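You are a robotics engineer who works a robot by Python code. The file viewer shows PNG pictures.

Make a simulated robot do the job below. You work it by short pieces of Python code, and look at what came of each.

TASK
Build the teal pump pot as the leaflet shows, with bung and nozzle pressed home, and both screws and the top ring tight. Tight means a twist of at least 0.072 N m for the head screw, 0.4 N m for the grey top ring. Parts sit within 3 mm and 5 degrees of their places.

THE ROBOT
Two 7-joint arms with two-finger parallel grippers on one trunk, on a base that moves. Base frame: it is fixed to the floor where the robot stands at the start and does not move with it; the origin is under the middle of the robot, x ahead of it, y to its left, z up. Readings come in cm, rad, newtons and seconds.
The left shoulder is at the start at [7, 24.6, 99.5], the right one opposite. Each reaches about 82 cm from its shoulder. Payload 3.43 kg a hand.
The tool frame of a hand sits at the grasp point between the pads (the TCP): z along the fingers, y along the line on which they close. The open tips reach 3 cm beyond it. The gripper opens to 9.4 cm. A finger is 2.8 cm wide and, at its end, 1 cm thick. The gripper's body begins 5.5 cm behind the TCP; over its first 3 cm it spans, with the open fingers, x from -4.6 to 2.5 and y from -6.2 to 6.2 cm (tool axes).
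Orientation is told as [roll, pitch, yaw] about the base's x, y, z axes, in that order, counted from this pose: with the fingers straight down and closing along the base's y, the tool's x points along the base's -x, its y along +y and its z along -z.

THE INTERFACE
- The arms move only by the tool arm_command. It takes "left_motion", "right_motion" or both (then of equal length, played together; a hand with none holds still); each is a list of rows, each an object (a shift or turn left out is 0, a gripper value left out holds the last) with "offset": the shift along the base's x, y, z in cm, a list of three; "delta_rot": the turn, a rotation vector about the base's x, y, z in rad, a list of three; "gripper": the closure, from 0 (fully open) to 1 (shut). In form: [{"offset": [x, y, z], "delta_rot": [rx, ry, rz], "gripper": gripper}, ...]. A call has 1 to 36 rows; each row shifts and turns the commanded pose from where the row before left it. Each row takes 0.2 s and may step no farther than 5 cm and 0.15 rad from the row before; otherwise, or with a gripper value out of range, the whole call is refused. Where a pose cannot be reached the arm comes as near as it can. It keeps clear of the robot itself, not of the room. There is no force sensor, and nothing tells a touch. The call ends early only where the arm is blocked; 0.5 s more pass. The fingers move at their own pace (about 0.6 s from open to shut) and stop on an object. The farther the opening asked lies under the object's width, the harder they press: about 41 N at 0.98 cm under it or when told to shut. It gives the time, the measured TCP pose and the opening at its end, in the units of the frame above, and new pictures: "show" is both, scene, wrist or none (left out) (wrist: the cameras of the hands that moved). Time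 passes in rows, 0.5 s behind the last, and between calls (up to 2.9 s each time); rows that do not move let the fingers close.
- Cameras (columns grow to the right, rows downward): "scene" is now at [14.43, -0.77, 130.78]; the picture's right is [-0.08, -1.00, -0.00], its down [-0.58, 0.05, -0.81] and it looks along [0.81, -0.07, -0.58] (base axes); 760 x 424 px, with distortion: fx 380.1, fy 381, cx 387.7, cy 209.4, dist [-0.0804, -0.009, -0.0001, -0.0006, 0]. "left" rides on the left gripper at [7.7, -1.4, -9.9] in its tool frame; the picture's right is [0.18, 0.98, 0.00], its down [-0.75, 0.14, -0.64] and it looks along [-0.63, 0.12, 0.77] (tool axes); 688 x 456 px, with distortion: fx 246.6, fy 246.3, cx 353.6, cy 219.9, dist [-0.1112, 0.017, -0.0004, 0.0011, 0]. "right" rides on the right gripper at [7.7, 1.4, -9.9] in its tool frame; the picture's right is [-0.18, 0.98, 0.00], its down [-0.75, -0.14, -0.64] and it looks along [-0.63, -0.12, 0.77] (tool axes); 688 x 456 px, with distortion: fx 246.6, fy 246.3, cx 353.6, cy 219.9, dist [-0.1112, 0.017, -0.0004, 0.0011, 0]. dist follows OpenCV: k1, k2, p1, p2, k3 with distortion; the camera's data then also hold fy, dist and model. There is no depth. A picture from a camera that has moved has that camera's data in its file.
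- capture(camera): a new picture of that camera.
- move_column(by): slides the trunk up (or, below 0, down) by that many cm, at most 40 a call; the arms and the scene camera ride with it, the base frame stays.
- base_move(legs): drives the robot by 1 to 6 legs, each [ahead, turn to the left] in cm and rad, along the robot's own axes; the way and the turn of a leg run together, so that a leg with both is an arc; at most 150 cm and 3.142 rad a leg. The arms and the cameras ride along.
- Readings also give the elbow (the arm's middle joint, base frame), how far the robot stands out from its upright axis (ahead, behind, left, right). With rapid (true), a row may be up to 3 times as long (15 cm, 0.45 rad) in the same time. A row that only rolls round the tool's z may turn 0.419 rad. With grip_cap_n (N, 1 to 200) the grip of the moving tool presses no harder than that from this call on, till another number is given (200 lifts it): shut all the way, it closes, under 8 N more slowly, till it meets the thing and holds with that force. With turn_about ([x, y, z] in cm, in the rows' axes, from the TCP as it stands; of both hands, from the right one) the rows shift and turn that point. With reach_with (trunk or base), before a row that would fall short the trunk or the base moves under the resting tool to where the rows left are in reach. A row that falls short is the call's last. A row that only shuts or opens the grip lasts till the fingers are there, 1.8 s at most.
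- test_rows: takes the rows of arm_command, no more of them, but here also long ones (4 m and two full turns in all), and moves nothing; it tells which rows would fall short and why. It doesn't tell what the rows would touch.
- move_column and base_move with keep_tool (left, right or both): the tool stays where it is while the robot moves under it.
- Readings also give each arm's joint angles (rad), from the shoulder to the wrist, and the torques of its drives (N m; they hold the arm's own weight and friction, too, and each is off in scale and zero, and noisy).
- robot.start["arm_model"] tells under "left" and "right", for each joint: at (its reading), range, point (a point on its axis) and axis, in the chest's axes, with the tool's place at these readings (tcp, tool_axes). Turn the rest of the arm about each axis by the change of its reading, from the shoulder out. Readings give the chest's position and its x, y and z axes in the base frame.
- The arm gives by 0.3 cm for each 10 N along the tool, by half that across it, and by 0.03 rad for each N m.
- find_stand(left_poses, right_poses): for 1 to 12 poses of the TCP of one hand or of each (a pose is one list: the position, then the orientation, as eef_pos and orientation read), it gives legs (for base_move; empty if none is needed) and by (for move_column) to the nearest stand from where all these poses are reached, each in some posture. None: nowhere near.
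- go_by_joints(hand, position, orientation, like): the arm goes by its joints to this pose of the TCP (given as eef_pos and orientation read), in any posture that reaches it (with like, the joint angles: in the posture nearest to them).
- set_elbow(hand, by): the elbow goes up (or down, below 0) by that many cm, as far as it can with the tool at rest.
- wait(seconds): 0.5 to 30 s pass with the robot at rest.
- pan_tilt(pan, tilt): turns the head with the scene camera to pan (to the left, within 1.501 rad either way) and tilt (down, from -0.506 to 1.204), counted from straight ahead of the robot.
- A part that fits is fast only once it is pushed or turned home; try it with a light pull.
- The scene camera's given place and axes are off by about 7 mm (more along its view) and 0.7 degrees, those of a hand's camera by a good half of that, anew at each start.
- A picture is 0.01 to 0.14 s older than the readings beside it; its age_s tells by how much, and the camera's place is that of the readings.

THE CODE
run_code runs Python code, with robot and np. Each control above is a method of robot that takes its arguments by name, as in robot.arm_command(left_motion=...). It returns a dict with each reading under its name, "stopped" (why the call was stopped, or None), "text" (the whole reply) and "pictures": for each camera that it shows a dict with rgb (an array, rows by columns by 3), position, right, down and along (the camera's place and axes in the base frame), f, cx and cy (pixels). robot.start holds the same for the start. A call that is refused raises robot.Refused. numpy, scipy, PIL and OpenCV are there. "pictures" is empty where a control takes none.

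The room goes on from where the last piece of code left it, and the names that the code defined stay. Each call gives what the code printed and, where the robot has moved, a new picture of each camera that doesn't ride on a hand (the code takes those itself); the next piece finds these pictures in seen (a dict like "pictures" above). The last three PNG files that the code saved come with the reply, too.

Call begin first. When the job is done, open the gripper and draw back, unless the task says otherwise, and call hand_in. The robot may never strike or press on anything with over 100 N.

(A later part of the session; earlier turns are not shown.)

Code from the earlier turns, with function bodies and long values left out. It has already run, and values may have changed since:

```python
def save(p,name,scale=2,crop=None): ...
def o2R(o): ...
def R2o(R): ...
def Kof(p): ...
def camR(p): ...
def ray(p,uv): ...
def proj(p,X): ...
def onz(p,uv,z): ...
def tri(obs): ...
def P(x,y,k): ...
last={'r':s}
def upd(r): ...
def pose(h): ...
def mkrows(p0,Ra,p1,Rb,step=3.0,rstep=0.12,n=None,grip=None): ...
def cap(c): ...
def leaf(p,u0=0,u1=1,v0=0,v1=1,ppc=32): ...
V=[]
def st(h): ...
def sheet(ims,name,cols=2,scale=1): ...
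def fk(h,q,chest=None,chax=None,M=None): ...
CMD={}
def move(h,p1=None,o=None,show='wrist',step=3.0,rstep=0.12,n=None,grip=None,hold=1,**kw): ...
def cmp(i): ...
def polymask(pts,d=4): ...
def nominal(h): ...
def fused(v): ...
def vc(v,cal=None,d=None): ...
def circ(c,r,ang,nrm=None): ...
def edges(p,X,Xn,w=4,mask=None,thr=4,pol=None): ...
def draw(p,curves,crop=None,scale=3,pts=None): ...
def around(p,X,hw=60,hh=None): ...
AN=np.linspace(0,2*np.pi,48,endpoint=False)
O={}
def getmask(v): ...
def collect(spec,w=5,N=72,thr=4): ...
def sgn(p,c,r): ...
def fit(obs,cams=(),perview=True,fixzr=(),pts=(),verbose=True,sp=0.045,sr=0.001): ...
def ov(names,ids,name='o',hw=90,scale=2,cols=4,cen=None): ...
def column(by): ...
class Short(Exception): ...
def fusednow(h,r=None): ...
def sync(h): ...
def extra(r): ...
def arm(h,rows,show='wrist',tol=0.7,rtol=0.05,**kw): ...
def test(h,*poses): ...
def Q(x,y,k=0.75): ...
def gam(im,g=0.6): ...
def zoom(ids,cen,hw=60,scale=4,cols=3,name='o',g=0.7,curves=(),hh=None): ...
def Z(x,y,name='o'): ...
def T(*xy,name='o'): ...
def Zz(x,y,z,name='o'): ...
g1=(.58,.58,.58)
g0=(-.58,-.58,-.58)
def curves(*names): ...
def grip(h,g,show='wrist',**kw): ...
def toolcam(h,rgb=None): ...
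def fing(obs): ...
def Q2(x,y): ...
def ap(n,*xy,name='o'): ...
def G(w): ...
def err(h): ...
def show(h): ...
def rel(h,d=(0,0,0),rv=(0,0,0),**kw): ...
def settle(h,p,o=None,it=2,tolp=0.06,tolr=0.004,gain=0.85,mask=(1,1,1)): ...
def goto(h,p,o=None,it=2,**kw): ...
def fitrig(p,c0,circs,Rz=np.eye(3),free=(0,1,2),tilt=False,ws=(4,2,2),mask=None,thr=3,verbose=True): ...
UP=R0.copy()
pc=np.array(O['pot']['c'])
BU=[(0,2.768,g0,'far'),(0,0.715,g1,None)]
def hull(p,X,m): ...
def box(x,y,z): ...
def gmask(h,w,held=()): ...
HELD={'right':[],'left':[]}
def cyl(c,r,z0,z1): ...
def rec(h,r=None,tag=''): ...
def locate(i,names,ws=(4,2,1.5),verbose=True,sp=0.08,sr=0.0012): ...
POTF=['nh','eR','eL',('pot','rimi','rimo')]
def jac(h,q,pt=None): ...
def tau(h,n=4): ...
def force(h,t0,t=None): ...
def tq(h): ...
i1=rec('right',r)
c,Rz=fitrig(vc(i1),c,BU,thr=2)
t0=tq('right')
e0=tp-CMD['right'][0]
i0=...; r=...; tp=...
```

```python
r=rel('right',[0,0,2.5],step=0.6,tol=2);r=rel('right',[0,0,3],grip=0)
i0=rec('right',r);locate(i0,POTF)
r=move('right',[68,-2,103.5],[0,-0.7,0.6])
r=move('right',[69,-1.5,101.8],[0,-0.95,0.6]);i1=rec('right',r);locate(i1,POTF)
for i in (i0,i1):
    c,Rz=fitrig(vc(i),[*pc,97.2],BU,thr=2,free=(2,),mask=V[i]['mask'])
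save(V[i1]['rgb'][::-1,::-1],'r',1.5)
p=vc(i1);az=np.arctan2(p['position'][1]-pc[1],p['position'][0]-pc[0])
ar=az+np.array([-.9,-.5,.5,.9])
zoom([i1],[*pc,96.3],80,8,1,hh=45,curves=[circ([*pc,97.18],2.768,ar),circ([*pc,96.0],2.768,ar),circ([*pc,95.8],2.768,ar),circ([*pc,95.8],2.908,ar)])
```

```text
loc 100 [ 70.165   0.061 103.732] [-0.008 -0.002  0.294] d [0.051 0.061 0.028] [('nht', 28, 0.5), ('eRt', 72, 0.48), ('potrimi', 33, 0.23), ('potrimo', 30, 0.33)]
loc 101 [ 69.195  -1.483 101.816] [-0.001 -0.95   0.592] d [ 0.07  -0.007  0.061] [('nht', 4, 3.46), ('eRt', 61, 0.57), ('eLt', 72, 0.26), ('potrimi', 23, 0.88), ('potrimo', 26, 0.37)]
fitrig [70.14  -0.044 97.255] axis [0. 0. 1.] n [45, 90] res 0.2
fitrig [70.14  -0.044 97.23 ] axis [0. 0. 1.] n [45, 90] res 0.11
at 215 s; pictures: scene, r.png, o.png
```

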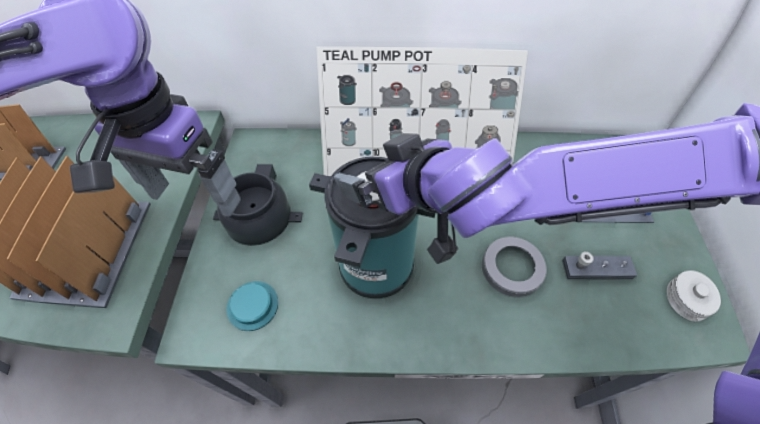

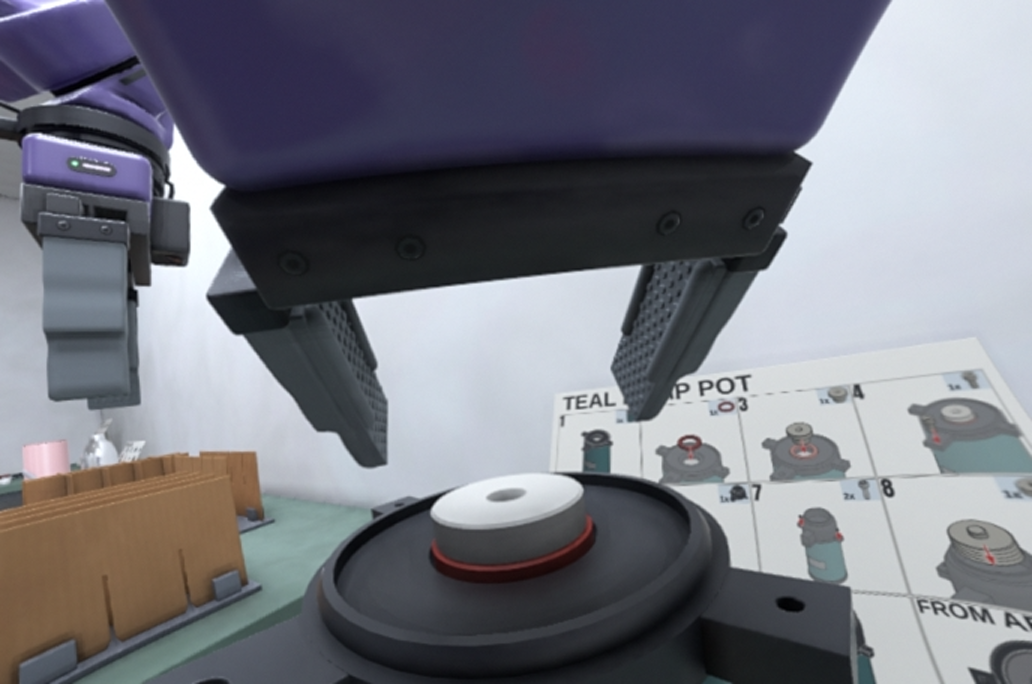

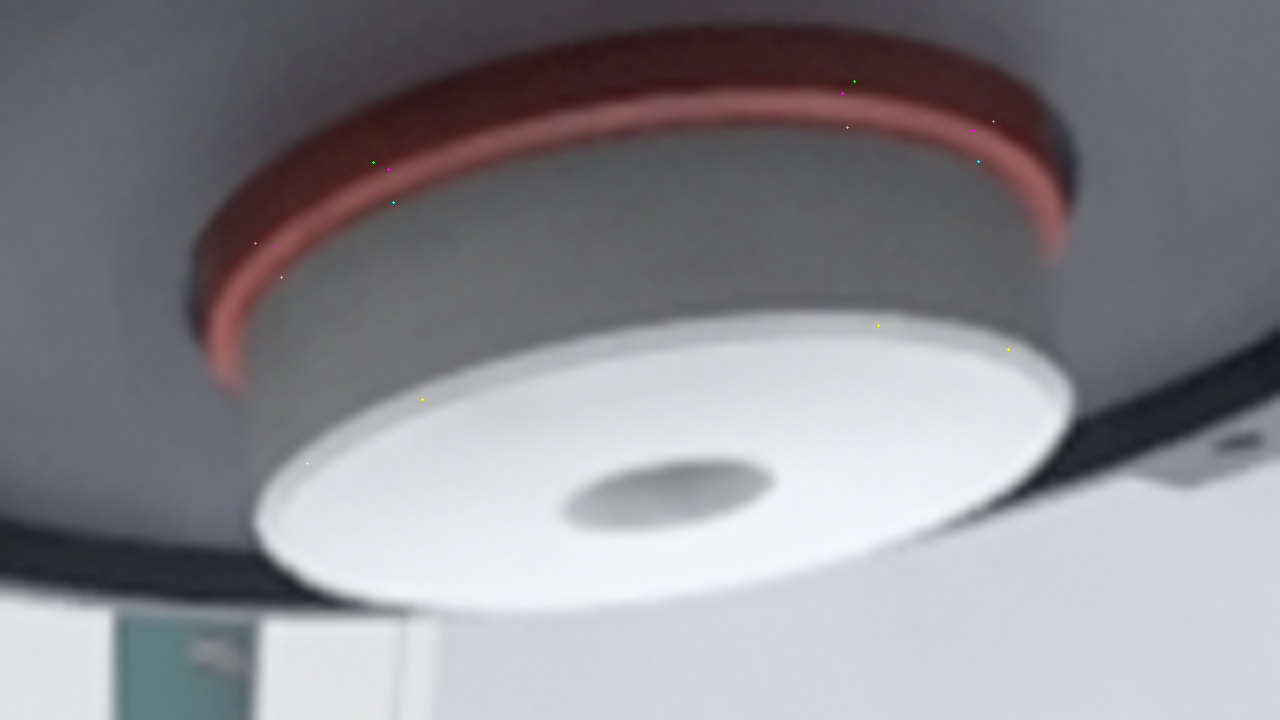

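```python
r=move('right',[69,-1,104],[0,-0.5,0.5]);r=move('right',[pc[0]-0.17,pc[1],103],[0,0,0.3],grip=G(7.0))
r=rel('right',[0,0,-3.8],step=1);i0=rec('right',r);tp,tR=locate(i0,POTF)
r=grip('right',1,grip_cap_n=3);r=rel('right',hold=5);i0=rec('right',r);t0=tq('right');show('right')
c,Rz=fitrig(toolcam('right',V[i0]['rgb']),[0,0,2.0],BU,UP,thr=2)
ids=[i0]
for k in range(2):
    r=rel('right',[0,0,0.3],step=0.15);i1=rec('right',r);ids.append(i1);tp,tR=locate(i1,POTF,verbose=False);print(tp,force('right',t0)[:3])
    c,Rz=fitrig(toolcam('right',V[i1]['rgb']),c,BU,UP,thr=2);print('bung',tp+tR@c)
zoom(ids,[345,150],80,3,3,hh=75)
```

```text
loc 102 [70.122 -0.007 99.261] [-0.003 -0.004  0.299] d [0.005 0.059 0.128] [('nht', 24, 1.08), ('eRt', 72, 0.47), ('potrimi', 15, 0.51), ('potrimo', 29, 0.52)]
grip 1 -> 5.55
right at [70.107 -0.114 99.062] [-0.004 -0.002  0.3  ] err [ 0.137 -0.07  -0.138] [-0.003 -0.003 -0.   ] w 5.57 t 222.9
fitrig [-0.057  0.014  2.002] axis [ 0.  0. -1.] n [45, 90] res 0.28
[70.167 -0.033 99.399] [-4.368 -1.703 -4.581]
fitrig [0.001 0.01  2.21 ] axis [ 0.  0. -1.] n [45, 90] res 0.27
bung [70.168 -0.03  97.188]
[70.139 -0.041 99.674] [-1.463 -2.01  -5.309]
fitrig [-0.022  0.009  2.474] axis [ 0.  0. -1.] n [45, 90] res 0.29
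bung [70.162 -0.032 97.201]
at 225 s; pictures: scene, o.png
```

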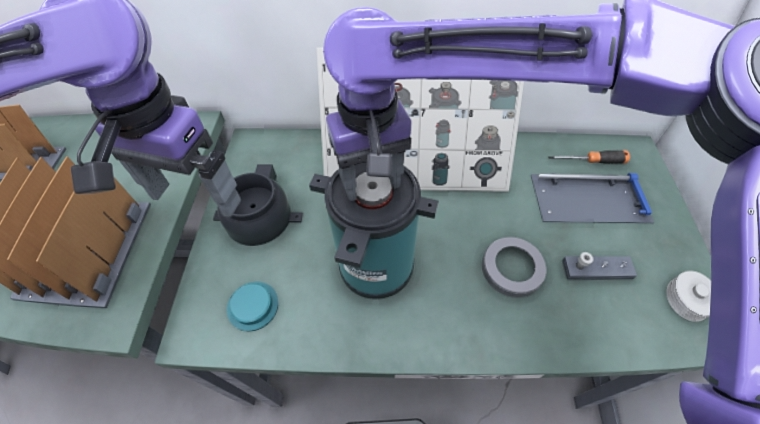

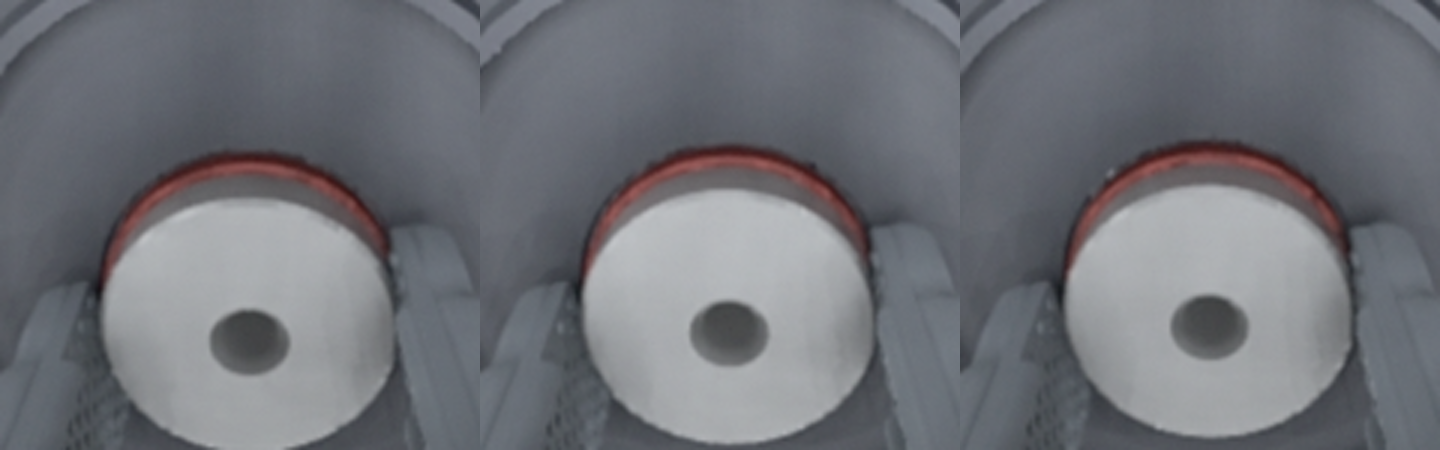

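```python
r=grip('right',G(6.6));r=rel('right',[0,0,-0.9],step=0.5);r=rel('right',[0,0,0.15]);tfree=tq('right')
r=grip('right',1,grip_cap_n=6);r=rel('right',hold=10);i0=rec('right',r);t0=tq('right');show('right')
tp,tR=locate(i0,POTF,verbose=False);c,Rz=fitrig(toolcam('right',V[i0]['rgb']),[0,0,1.9],BU,UP,thr=2);print('bung',tp+tR@c,tp)
ids=[i0]
for k in range(3):
    r=rel('right',[0,0,0.2],step=0.1);i1=rec('right',r);ids.append(i1);tp,tR=locate(i1,POTF,verbose=False,sp=0.3);print(tp,V[i1]['d'][:3],force('right',tfree)[:3],r['right_grip_width'])
    c,Rz=fitrig(toolcam('right',V[i1]['rgb']),c,BU,UP,thr=2);print('bung',tp+tR@c)
```

```text
grip 0.297872340425532 -> 6.6
grip 1 -> 5.56
right at [70.098 -0.097 99.048] [-0.004  0.001  0.299] err [ 0.128 -0.052 -0.002] [-0.004 -0.001 -0.001] w 5.54 t 231.1
fitrig [-0.045  0.012  1.867] axis [ 0.  0. -1.] n [45, 90] res 0.31
bung [70.157 -0.031 97.195] [70.116 -0.05  99.062]
[70.12  -0.051 99.062] [-0.026  0.033  0.037] [-4.241 -2.761 -5.086] 5.54
fitrig [-0.048  0.013  1.87 ] axis [ 0.  0. -1.] n [45, 90] res 0.31
bung [70.163 -0.031 97.192]
[70.137 -0.049 99.2  ] [-0.055  0.024 -0.043] [-2.418 -3.888 -6.478] 5.57
fitrig [-0.042  0.009  2.028] axis [ 0.  0. -1.] n [45, 90] res 0.35
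bung [70.176 -0.034 97.172]
[70.121 -0.06  99.497] [-0.02   0.005 -0.016] [-5.485 -5.391 -4.583] 5.58
fitrig [-0.05   0.012  2.293] axis [ 0.  0. -1.] n [45, 90] res 0.27
bung [70.166 -0.039 97.204]
at 234 s; pictures: scene
```

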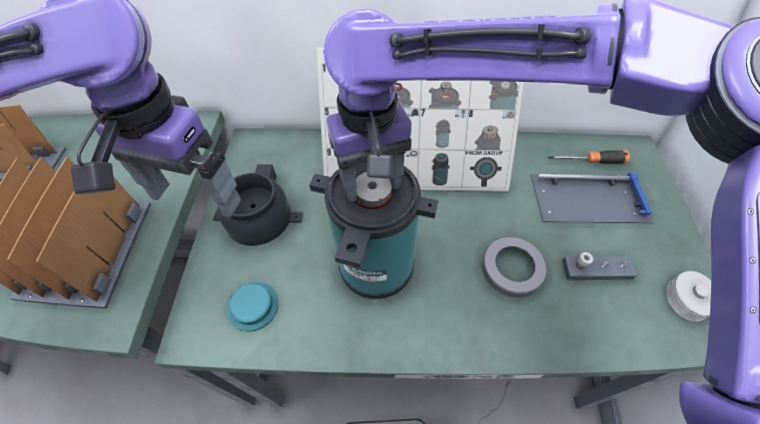

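```python
r=grip('right',G(7.0),grip_cap_n=200);r=rel('right',[0,0,5],step=2)
nc=np.array(O['nz']['c'])
move('right',[67,-30,100],[0,0,0.3],grip=G(4.6))
move('right',[*nc,85],[0,0,0.3])
r=move('right',[*nc,81.2],step=2);i0=rec('right',r);show('right')
NZ=[(0,1.195,g0,'far'),(0,0.579,g1,None)]
def seen_in_tool(i,X,circs,free=(0,1),**kw):
    p=vc(i);c,Rz=fitrig(toolcam(p['cam'],p['rgb']),p['tR'].T@(np.array(X)-p['tp']),circs,p['tR'].T@np.eye(3),free=free,mask=V[i]['mask'],**kw);return c,p['tR']@c
c,d=seen_in_tool(i0,[*nc,77.25],NZ);print(d)
r=rel('right',[d[0],d[1],0]);r=rel('right',[0,0,79.15-fusednow('right')[0][2]],step=1);i1=rec('right',r);show('right')
c,d=seen_in_tool(i1,[*nc,77.25],NZ);print(d)
r=grip('right',1,grip_cap_n=30);r=rel('right',hold=6);i2=rec('right',r)
c,Rz=fitrig(toolcam('right',V[i2]['rgb']),c,NZ,UP,thr=2)
r=rel('right',[0,0,1.5],step=0.4);r=rel('right',[0,0,4],step=1);i3=rec('right',r);show('right')
c,Rz=fitrig(toolcam('right',V[i3]['rgb']),c,NZ,UP,thr=2)
zoom([i0,i1,i2,i3],[345,160],70,4.5,2,hh=55)
```

```text
grip 0.25531914893617025 -> 6.96
right at [ 66.941 -40.267  81.276] [-0.003  0.005  0.299] err [0.232 0.032 0.076] [-0.005  0.003 -0.001] w 4.57 t 241.3
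fitrig [0.247 0.102 4.028] axis [ 0.004 -0.004 -1.   ] n [45, 90] res 0.12
[-0.279  0.004 -4.027]
right at [ 66.602 -40.251  79.16 ] [-0.003  0.004  0.298] err [0.172 0.044 0.052] [-0.004  0.003 -0.002] w 4.57 t 242.8
fitrig [-0.018  0.026  1.912] axis [ 0.003 -0.003 -1.   ] n [42, 90] res 0.23
[ 0.006  0.022 -1.912]
grip 1 -> 2.31
fitrig [-0.053  0.029  1.733] axis [ 0.  0. -1.] n [86] res 0.13
right at [ 66.547 -40.219  84.715] [-0.003  0.002  0.298] err [0.117 0.076 0.107] [-0.004  0.001 -0.002] w 2.31 t 248.6
fitrig [-0.053  0.025  1.738] axis [ 0.  0. -1.] n [11, 86] res 0.13
at 249 s; pictures: scene, o.png
```

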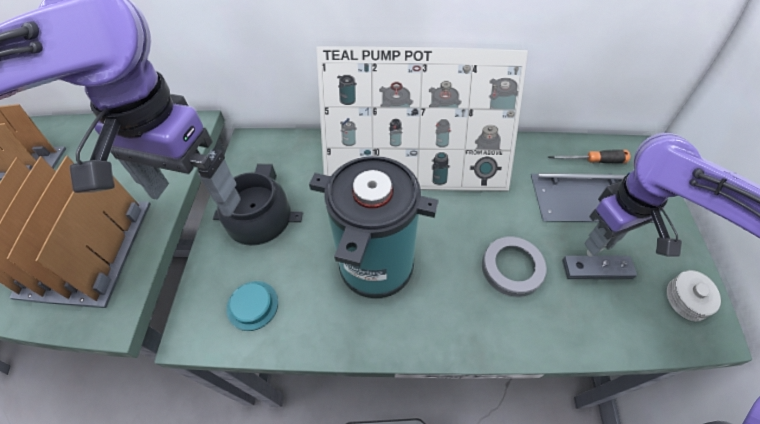

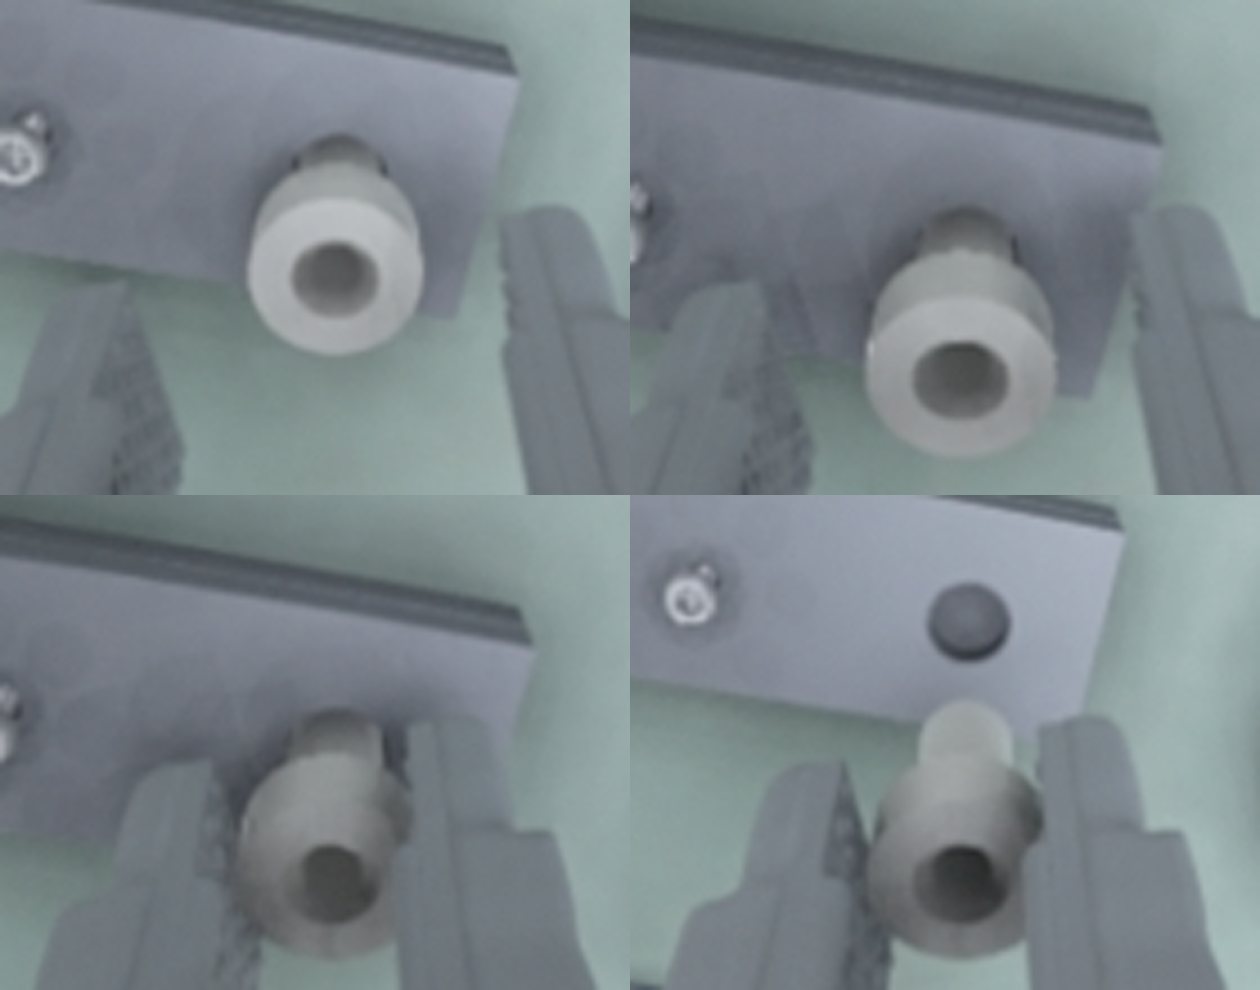

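```python
tc=toolcam('right')
def onplane(p,uv,n,d):
    r_=ray(p,uv);o=np.array(p['position']);n=np.array(n,float);return o+r_*(d-o@n)/(r_@n)
print(onplane(tc,Z(967,700)[1],[1,0,0],0.66),onplane(tc,Z(919,750)[1],[1,0,0],0.0),onplane(tc,Z(1012,740)[1],[1,0,0],0.0))
c,Rz=fitrig(toolcam('right',V[i3]['rgb']),[-0.05,0.025,1.8],[(0,0.579,g1,None)],UP,thr=2,free=(0,1))
nt=np.array([-0.02,0.02,6.0])
HELD['right']=[cyl([0,0],1.2,1.8,3.1),cyl([0,0],.7,3,6.1)]
nh=np.array(O['nh']['c'])
move('right',[60,-22,105],[0,0,0.7])
Rg=o2R([0,0,0.9])
r=move('right',np.array([*nh,97.6])-Rg@nt,Rg,hold=2);i0=rec('right',r)
tp,tR=locate(i0,POTF);print('tip',tp+tR@nt)
zoom([i0],[*nh,95.6],170,2.5,1,hh=130,curves=curves('pot','nh','eR','eL'))
```

```text
[0.66  0.197 5.543] [ 0.    -0.671  5.54 ] [0.    0.75  5.346]
fitrig [-0.094  0.011  1.8  ] axis [ 0.  0. -1.] n [87] res 0.16
loc 114 [ 61.048   3.049 103.692] [-0.008 -0.003  0.891] d [ 0.034 -0.006  0.055] [('nht', 39, 0.68), ('eRt', 72, 0.12), ('potrimi', 15, 0.19), ('potrimo', 19, 0.18)]
tip [61.092  3.061 97.693]
at 254 s; pictures: scene, o.png
```

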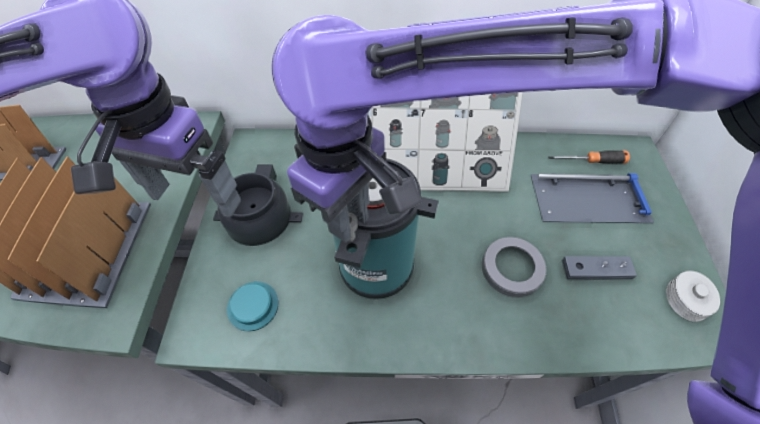

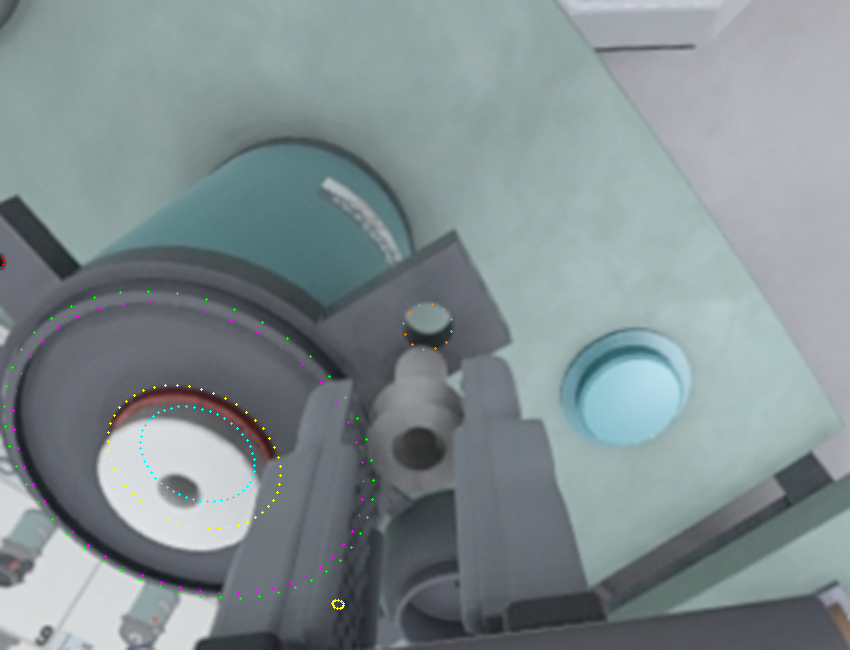

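```python
nt=np.array([-0.02,0.03,5.6])
O['bp']={'c':[70.16,-0.035],'k':{'o':[97.19,2.768,g0,'far'],'i':[97.22,0.715,g1]}}
POTF=['eR','eL',('pot','rimi','rimo'),'bp']
def servo(h,tip,target,feats,z=None,it=3,tol=0.035,gain=0.9,verbose=True):
    for k in range(it+1):
        i=rec(h,last['r']);tp,tR=locate(i,feats,verbose=False);x=tp+tR@tip
        d=np.array(target)[:2]-x[:2]
        if verbose: print(' servo',x,'d',d)
        if np.abs(d).max()<tol or k==it: return i,x
        rel(h,[d[0]*gain,d[1]*gain,0])
r=rel('right',[-0.22,0,-1.9],step=0.7)
i0,x=servo('right',nt,nh,POTF);t0=tq('right');ids=[i0]
for k in range(7):
    r=rel('right',[0,0,-0.4],step=0.2);i0=rec('right',r);tp,tR=locate(i0,POTF,verbose=False);F=force('right',t0)
    print('tip',tp+tR@nt,'err',tp-CMD['right'][0],'F',F[:3])
    if F[2]>6: break
    if k==1: ids.append(i0)
ids.append(i0)
zoom(ids,[*nh,96],60,4,3,hh=55,curves=curves('nh'))
```

```text
servo [60.879  3.12  96.22 ] d [-0.027 -0.048]
 servo [60.837  3.082 96.165] d [ 0.016 -0.01 ]
tip [60.873  3.035 95.886] err [0.231 0.022 0.186] F [-1.748 -1.874  1.575]
tip [60.833  3.01  95.438] err [0.194 0.001 0.138] F [-0.618 -0.827  1.588]
tip [60.838  3.006 95.082] err [ 0.196 -0.006  0.182] F [-0.342 -1.11   1.3  ]
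tip [60.841  3.003 94.668] err [ 0.202 -0.011  0.168] F [-0.822 -1.382  2.042]
tip [60.831  3.009 94.274] err [ 0.19  -0.003  0.174] F [1.144 0.236 1.341]
tip [60.848  3.005 93.933] err [ 0.204 -0.006  0.233] F [-0.885 -1.755  1.925]
tip [60.849  3.    93.502] err [ 0.203 -0.01   0.202] F [ 0.048 -1.048  1.206]
at 262 s; pictures: scene, o.png
```

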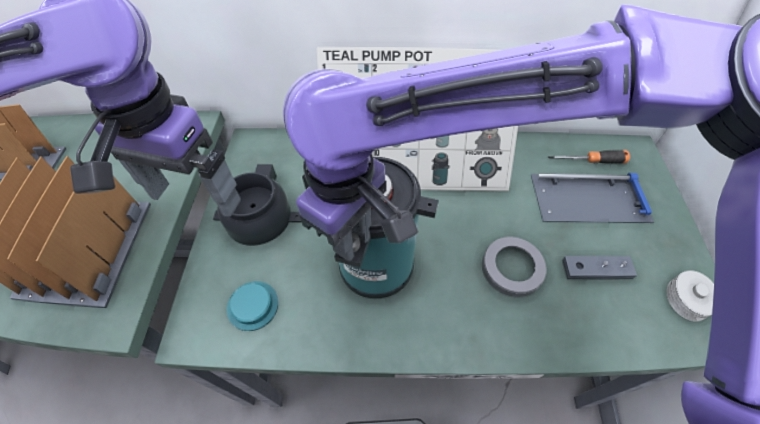

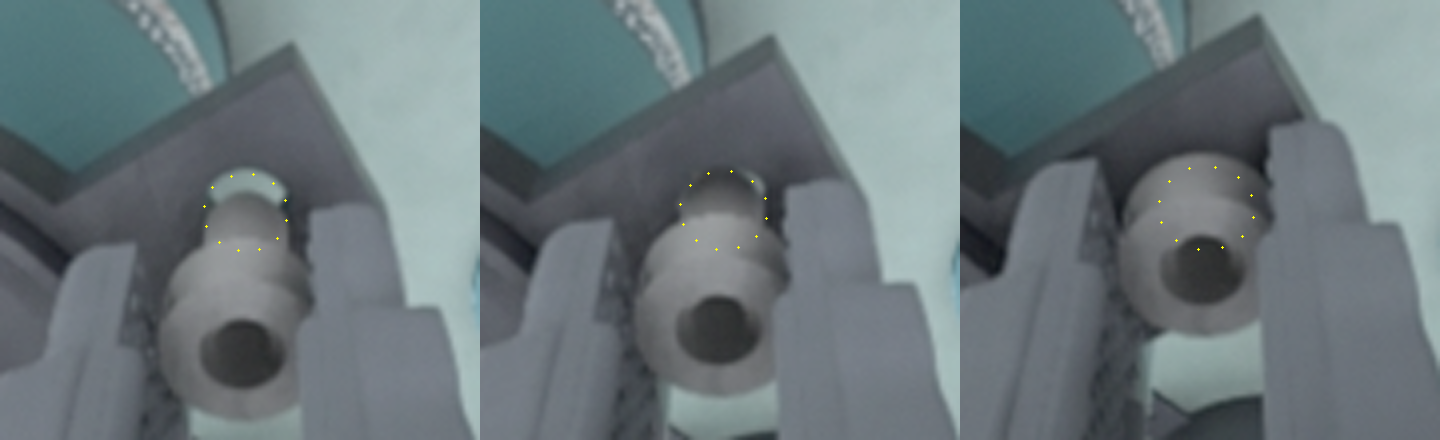

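```python
r=grip('right',G(4.2));HELD['right']=[]
r=rel('right',[0,0,3.5],step=1);i1=rec('right',r);locate(i1,POTF)
c,Rz=fitrig(vc(i1),[*nh,97.0],NZ,thr=2,free=(2,))
hp=pc+6.35*np.array([np.cos(-0.7),np.sin(-0.7)])
r=move('right',[*hp,104],[0,0,1.2],grip=1,grip_cap_n=20)
r=move('right',[*hp,99.9],step=1.5);i2=rec('right',r);tp,_=locate(i2,POTF);show('right')
r=move('left',[60,10,105],[0,0,-0.6],grip=1,grip_cap_n=20)
r=move('left',[*nh,101.2],step=1.5);i3=rec('left',r);tp,_=locate(i3,POTF);show('left')
sheet([i1,i2,i3],'r')
```

```text
grip 0.5531914893617021 -> 4.18
loc 124 [ 60.808   3.032 102.538] [-0.008 -0.002  0.893] d [ 0.017  0.092 -0.039] [('eRt', 72, 0.15), ('potrimi', 15, 0.62), ('potrimo', 25, 0.28), ('bpo', 18, 0.15), ('bpi', 38, 0.24)]
fitrig [60.853  3.072 96.807] axis [0. 0. 1.] n [45, 90] res 0.17
loc 125 [ 75.271  -4.089 100.158] [ 0.001 -0.003  1.197] d [-0.016  0.079  0.083] [('eRt', 60, 0.67), ('potrimi', 30, 0.39), ('potrimo', 22, 0.21), ('bpo', 36, 0.11), ('bpi', 72, 0.4)]
right at [ 75.286  -4.169 100.075] [ 0.    -0.002  1.197] err [ 0.289 -0.034  0.175] [ 0.002 -0.    -0.003] w 0.0 t 267.0
loc 126 [ 60.946   3.1   101.329] [-0.003  0.008 -0.602] d [ 0.067  0.04  -0.002] [('eRt', 72, 0.12), ('eLt', 72, 0.06), ('potrimo', 7, 0.37)]
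left at [ 60.878   3.058 101.331] [-0.004  0.008 -0.602] err [ 0.025 -0.014  0.131] [ 0.001  0.009 -0.002] w 0.96 t 270.7
at 271 s; pictures: scene, r.png
```

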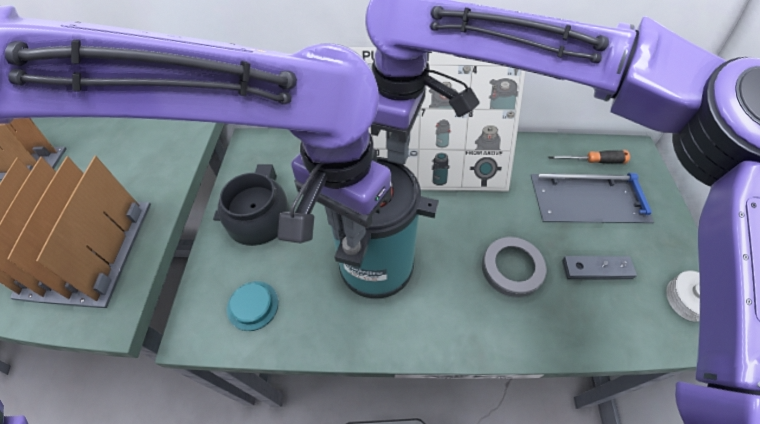

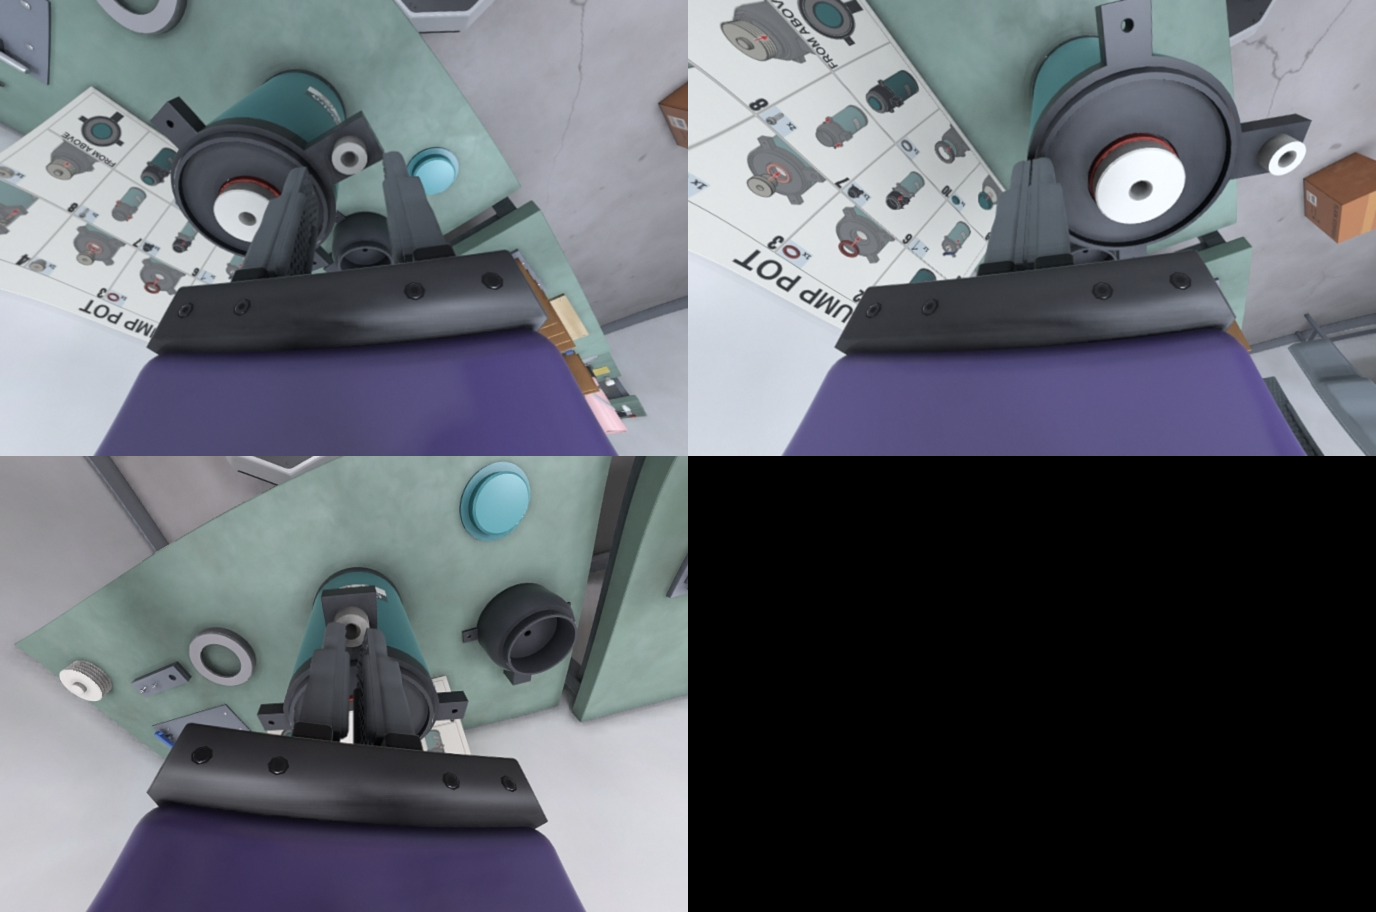

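```python
r=grip('left',1,grip_cap_n=200)
r=rel('right',[-0.25,0,-0.6],step=0.3);tR0=tq('right')
for k in range(8):
    r=rel('right',[0,0,-0.25],tol=2);F=force('right',tR0);print('R',fusednow('right')[0],err('right')[0],F[:3])
    if F[2]>18:break
r=rel('left',[-0.05,0,-1.1],step=0.5);tL0=tq('left')
for k in range(12):
    r=rel('left',[0,0,-0.25],tol=2.5);F=force('left',tL0);i0=rec('left',r);tp,_=locate(i0,POTF,verbose=False);print('L',tp,V[i0]['d'][:3],err('left')[0],F[:3],'R F',force('right',tR0)[:3])
    if F[2]>34 or err('left')[0][2]>1.8:break
```

```text
grip 1 -> 0.02
R [74.959 -4.191 99.262] [ 0.212 -0.056  0.212] [-0.024 -2.073  0.056]
R [74.954 -4.174 99.111] [ 0.207 -0.039  0.311] [-1.074 -2.943  3.638]
R [75.    -4.082 99.07 ] [0.253 0.053 0.52 ] [-2.401 -3.673  8.092]
R [75.033 -4.152 99.052] [ 0.285 -0.017  0.752] [ 0.032 -2.891 12.386]
R [74.983 -4.282 99.097] [ 0.236 -0.147  1.047] [-2.012 -5.058 17.31 ]
R [74.962 -4.224 99.125] [ 0.215 -0.089  1.325] [ 0.879 -3.538 22.867]
L [ 60.859   3.119 100.027] [-0.055  0.13   0.043] [ 0.111 -0.08   0.133] [ 1.214 -0.495  1.1  ] R F [ 2.36  -2.328 21.647]
L [60.894  3.19  99.802] [-0.008  0.078  0.044] [0.097 0.039 0.157] [ 1.615 -0.847  1.013] R F [ 1.637 -2.7   21.733]
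L [60.844  3.2   99.709] [-0.058  0.031 -0.001] [0.1   0.095 0.36 ] [-0.044  1.022  4.978] R F [ 2.678 -1.883 21.008]
L [60.846  3.196 99.694] [-0.034  0.031  0.01 ] [0.077 0.091 0.585] [-0.105  1.745 13.233] R F [ 4.693 -2.187 21.4  ]
L [60.846  3.198 99.689] [-0.018  0.078 -0.02 ] [0.062 0.046 0.86 ] [ 0.198  0.106 17.3  ] R F [ 6.713 -2.403 19.987]
L [60.849  3.201 99.685] [-0.016  0.062 -0.01 ] [0.062 0.065 1.096] [-0.633  2.651 22.799] R F [ 4.863 -2.115 20.246]
L [60.836  3.207 99.696] [0.046 0.001 0.016] [-0.012  0.133  1.331] [-0.245  3.037 29.605] R F [ 7.558 -1.871 19.224]
L [60.842  3.218 99.678] [0.069 0.009 0.002] [-0.028  0.135  1.577] [ 0.241  3.281 35.063] R F [ 6.56  -1.87  19.876]
at 282 s; pictures: scene
```

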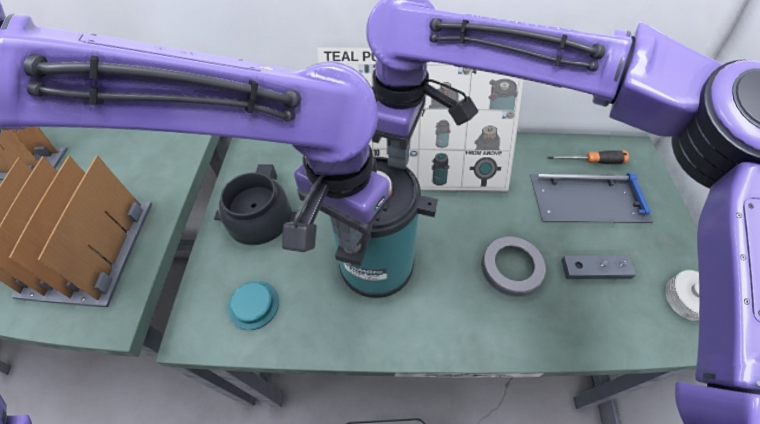

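```python
r=rel('left',[0,0,2.6],step=0.5,tol=2);r=grip('left',G(4.0));i0=rec('left',r);tp,_=locate(i0,POTF)
c,Rz=fitrig(vc(i0),[*nh,96.8],NZ,thr=2,free=(2,))
r=rel('left',[nh[0]-tp[0],nh[1]-tp[1],98.7-tp[2]],step=0.6);r=rel('left',[0,0,0.15]);tfree=tq('left')
r=grip('left',1,grip_cap_n=4);r=rel('left',hold=10);i0=rec('left',r);ids=[i0]
NZi=[(0,0.579,g1,None)]
for k in range(4):
    if k: r=rel('left',[0,0,0.2],step=0.1);i0=rec('left',r);ids.append(i0)
    tp,tR=locate(i0,POTF,verbose=False);c,Rz=fitrig(vc(i0),[*nh,c[2]],NZi,thr=2,free=(2,));print(tp,force('left',tfree)[:3],r['left_grip_width'])
zoom(ids,[355,160],55,3.2,4,hh=55)
```

```text
grip 0.574468085106383 -> 4.0
loc 135 [ 60.851   3.18  100.885] [ 0.001  0.004 -0.601] d [0.027 0.062 0.039] [('potrimo', 8, 0.15), ('bpi', 43, 0.1)]
fitrig [60.853  3.072 96.814] axis [0. 0. 1.] n [45, 90] res 0.31
grip 1 -> 2.32
fitrig [60.853  3.072 96.799] axis [0. 0. 1.] n [90] res 0.27
[60.756  3.038 98.854] [-0.192  0.209 -0.174] 2.32
fitrig [60.853  3.072 96.941] axis [0. 0. 1.] n [90] res 0.53
[60.83   3.092 98.922] [-0.856  1.765 -1.063] 2.32
fitrig [60.853  3.072 97.123] axis [0. 0. 1.] n [90] res 0.24
[60.764  3.03  99.162] [ 0.925 -0.86  -1.34 ] 2.32
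fitrig [60.853  3.072 97.36 ] axis [0. 0. 1.] n [90] res 0.3
[60.799  3.033 99.351] [-0.624  0.053 -0.231] 2.32
at 294 s; pictures: scene, o.png
```

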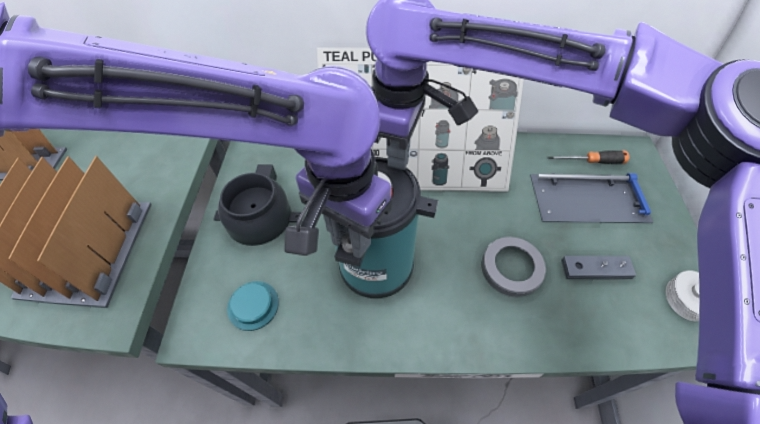

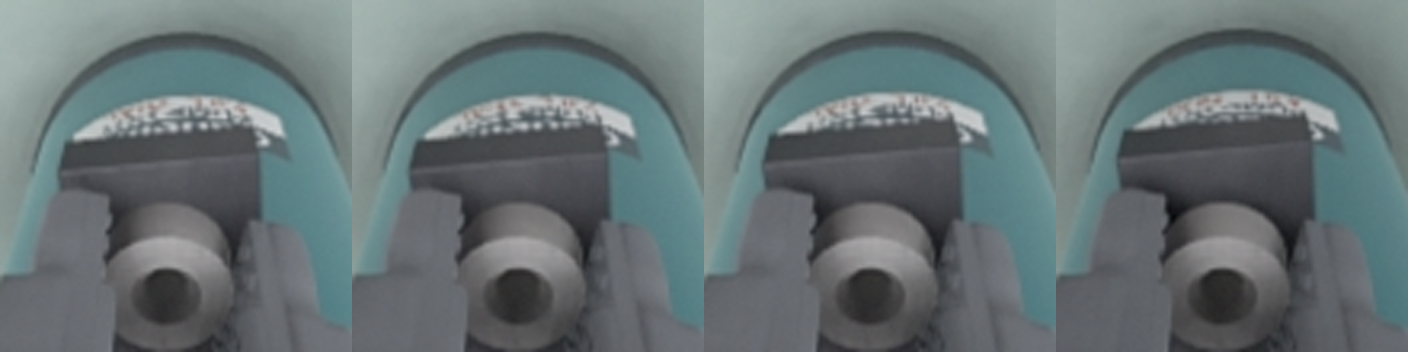

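```python
r=rel('left',[0,0,-0.6],step=0.2);r=grip('left',G(4.0),grip_cap_n=200);r=rel('left',[0,0,4],step=1.5)
r=rel('right',[0,0,3],step=0.5,tol=2)
r=move('right',[72,-20,106],[0,0,0.8])
r=move('left',[58,8,103.5],[0,-0.7,-0.9],grip=0)
r=move('left',[60.5,4.5,100.3],[0,-1.05,-0.9],step=1.5);i1=rec('left',r);locate(i1,POTF)
save(V[i1]['rgb'][::-1,::-1],'r',1.5)
p=vc(i1);az=np.arctan2(p['position'][1]-nh[1],p['position'][0]-nh[0])
ar=az+np.array([-1.2,-.6,0,.6,1.2])
zoom([i1],[*nh,95.3],80,8,1,hh=60,curves=[circ([*nh,96.8],1.195,ar),circ([*nh,95.6],1.195,ar)])
```

```text
grip 0.574468085106383 -> 3.99
TEXT ['left hand out of reach, approached as far as the arm can: row 7 (row 7: joint 4 at its end (1 is at the shoulder); short by 0.7 cm and 0.087 rad)']
STOPPED/short None [ 0.663 -0.668 -0.107] [0.057 0.068 0.034]
left [58.61, 7.36, 103.32] [-0.019, -0.613, -0.854] w 9.38 q [2.698, 0.878, 0.812, 2.51, -1.136, -0.778, 0.808] t 302.4 [("left joints allow a turn about the tool's z of", [4.014, -2.443])]
Traceback (most recent call last):
  File "code51", line 5, in <module>
    r=move('left',[58,8,103.5],[0,-0.7,-0.9],grip=0)
  File "code11", line 25, in move
    r=arm(h,rows,show,**kw)
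  File "code16", line 29, in arm
    print('STOPPED/short',out['stopped'],pm-p,Rot.from_matrix(Rm@R.T).as_rotvec());sync(h);st(h);raise Short()
                                                                                                 ^^^^^^^^^^^^^
Short
at 302 s; pictures: scene
```

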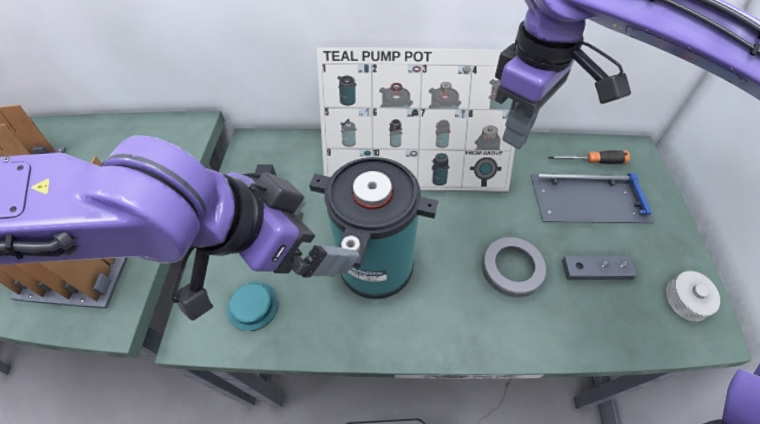

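```python
r=move('left',[61,6,103.5],[0,-0.6,-1.7])
r=move('left',[60.5,3.5,100.6],[0,-1.1,-1.75],step=1.5);i1=rec('left',r);locate(i1,POTF)
save(V[i1]['rgb'][::-1,::-1],'r',1.5)
p=vc(i1);az=np.arctan2(p['position'][1]-nh[1],p['position'][0]-nh[0]);print(p['position'])
ar=az+np.array([-1.2,-.6,0,.6,1.2])
zoom([i1],[*nh,95.3],80,8,1,hh=60,curves=[circ([*nh,96.8],1.195,ar),circ([*nh,95.6],1.195,ar)])
```

```text
loc 140 [ 60.342   3.564 100.675] [-0.003 -1.098 -1.748] d [-0.008 -0.081 -0.086] [('potrimi', 26, 1.19), ('potrimo', 28, 0.32), ('bpo', 36, 0.87), ('bpi', 51, 0.47)]
[61.157 15.644 98.148]
at 307 s; pictures: scene, r.png, o.png
```

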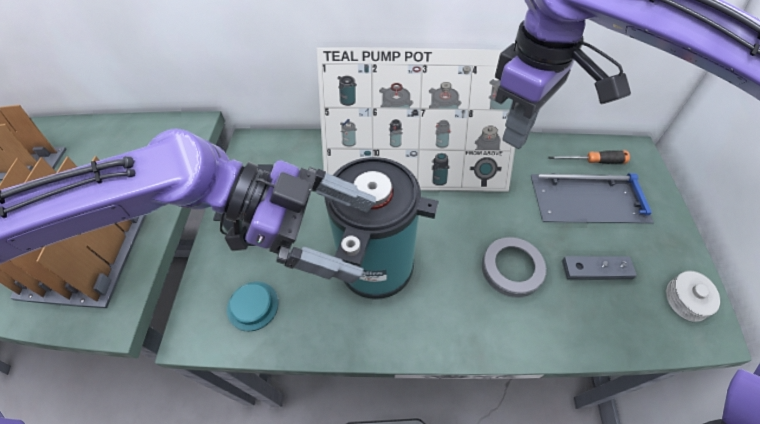

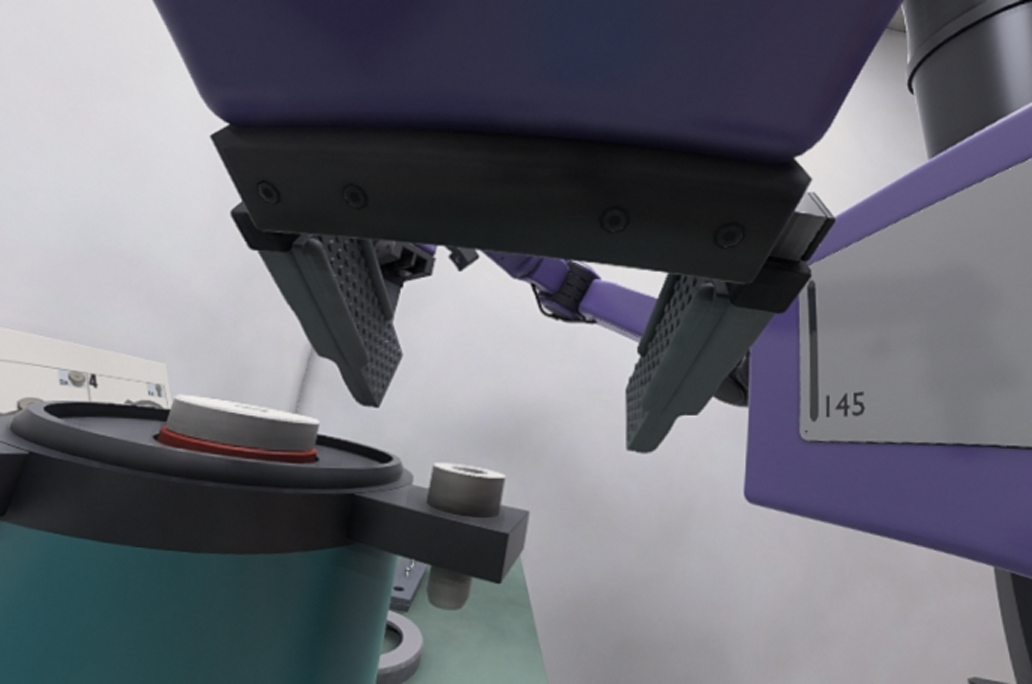

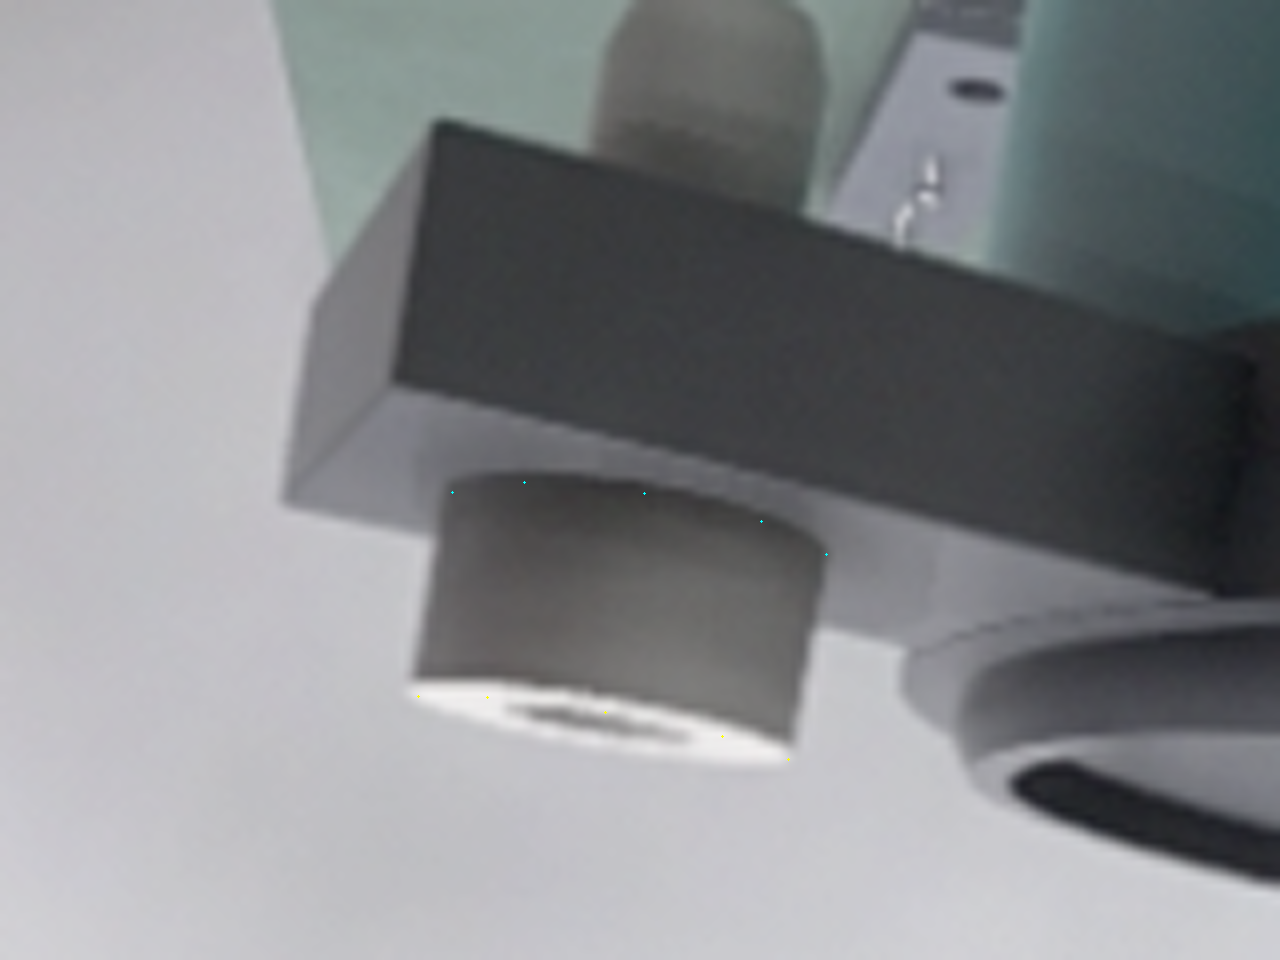

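```python
r=move('left',[61,5,104],[0,-0.6,-1.6],step=1.5)
YL=-1.3
r=move('left',[*nh,102],[0,0,YL],grip=G(3.6));i0=rec('left',r);tp,_=locate(i0,POTF)
def pulltest(cap=1,n=5,dz=0.1):
    i0=rec('left',last['r']);tp,_=locate(i0,POTF,verbose=False)
    c,d=seen_in_tool(i0,[*nh,96.8],NZ,verbose=False)
    r=rel('left',[d[0],d[1],98.7-tp[2]],step=0.6);r=rel('left',[0,0,0.15]);i0=rec('left',r)
    tp,_=locate(i0,POTF,verbose=False);c,d=seen_in_tool(i0,[*nh,96.8],NZ,verbose=False);print('offset',c)
    tfree=tq('left')
    r=grip('left',1,grip_cap_n=cap);r=rel('left',hold=12);i0=rec('left',r);ids=[i0];z=96.8
    for k in range(n+1):
        if k: r=rel('left',[0,0,dz],step=0.05);i0=rec('left',r);ids.append(i0)
        tp,tR=locate(i0,POTF,verbose=False);c,Rz=fitrig(vc(i0),[*nh,z],NZi,thr=2,free=(2,),verbose=False);z=c[2];print('hand z %.2f nozzle z %.2f'%(tp[2],z),force('left',tfree)[:3],r['left_grip_width'])
    return ids
ids=pulltest()
zoom([ids[0],ids[-1]],[355,160],70,4,2,hh=60)
```

```text
loc 141 [ 60.674   3.308 102.166] [-0.002 -0.005 -1.304] d [0.051 0.08  0.053] [('eRt', 72, 0.12), ('eLt', 72, 0.17), ('potrimi', 11, 0.19), ('potrimo', 22, 0.19), ('bpo', 13, 0.08)]
offset [0.009 0.041 1.986]
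grip 1 -> 2.3
hand z 98.82 nozzle z 96.67 [0.191 0.45  2.411] 2.3
hand z 98.90 nozzle z 96.73 [-0.276 -0.485  0.225] 2.3
hand z 98.92 nozzle z 96.77 [0.211 0.265 1.663] 2.3
hand z 99.07 nozzle z 96.92 [-1.773  2.029  2.633] 2.3
hand z 99.17 nozzle z 97.03 [ 0.197 -0.425  0.803] 2.3
hand z 99.24 nozzle z 97.15 [-0.324  0.079  1.292] 2.3
at 321 s; pictures: scene, o.png
```

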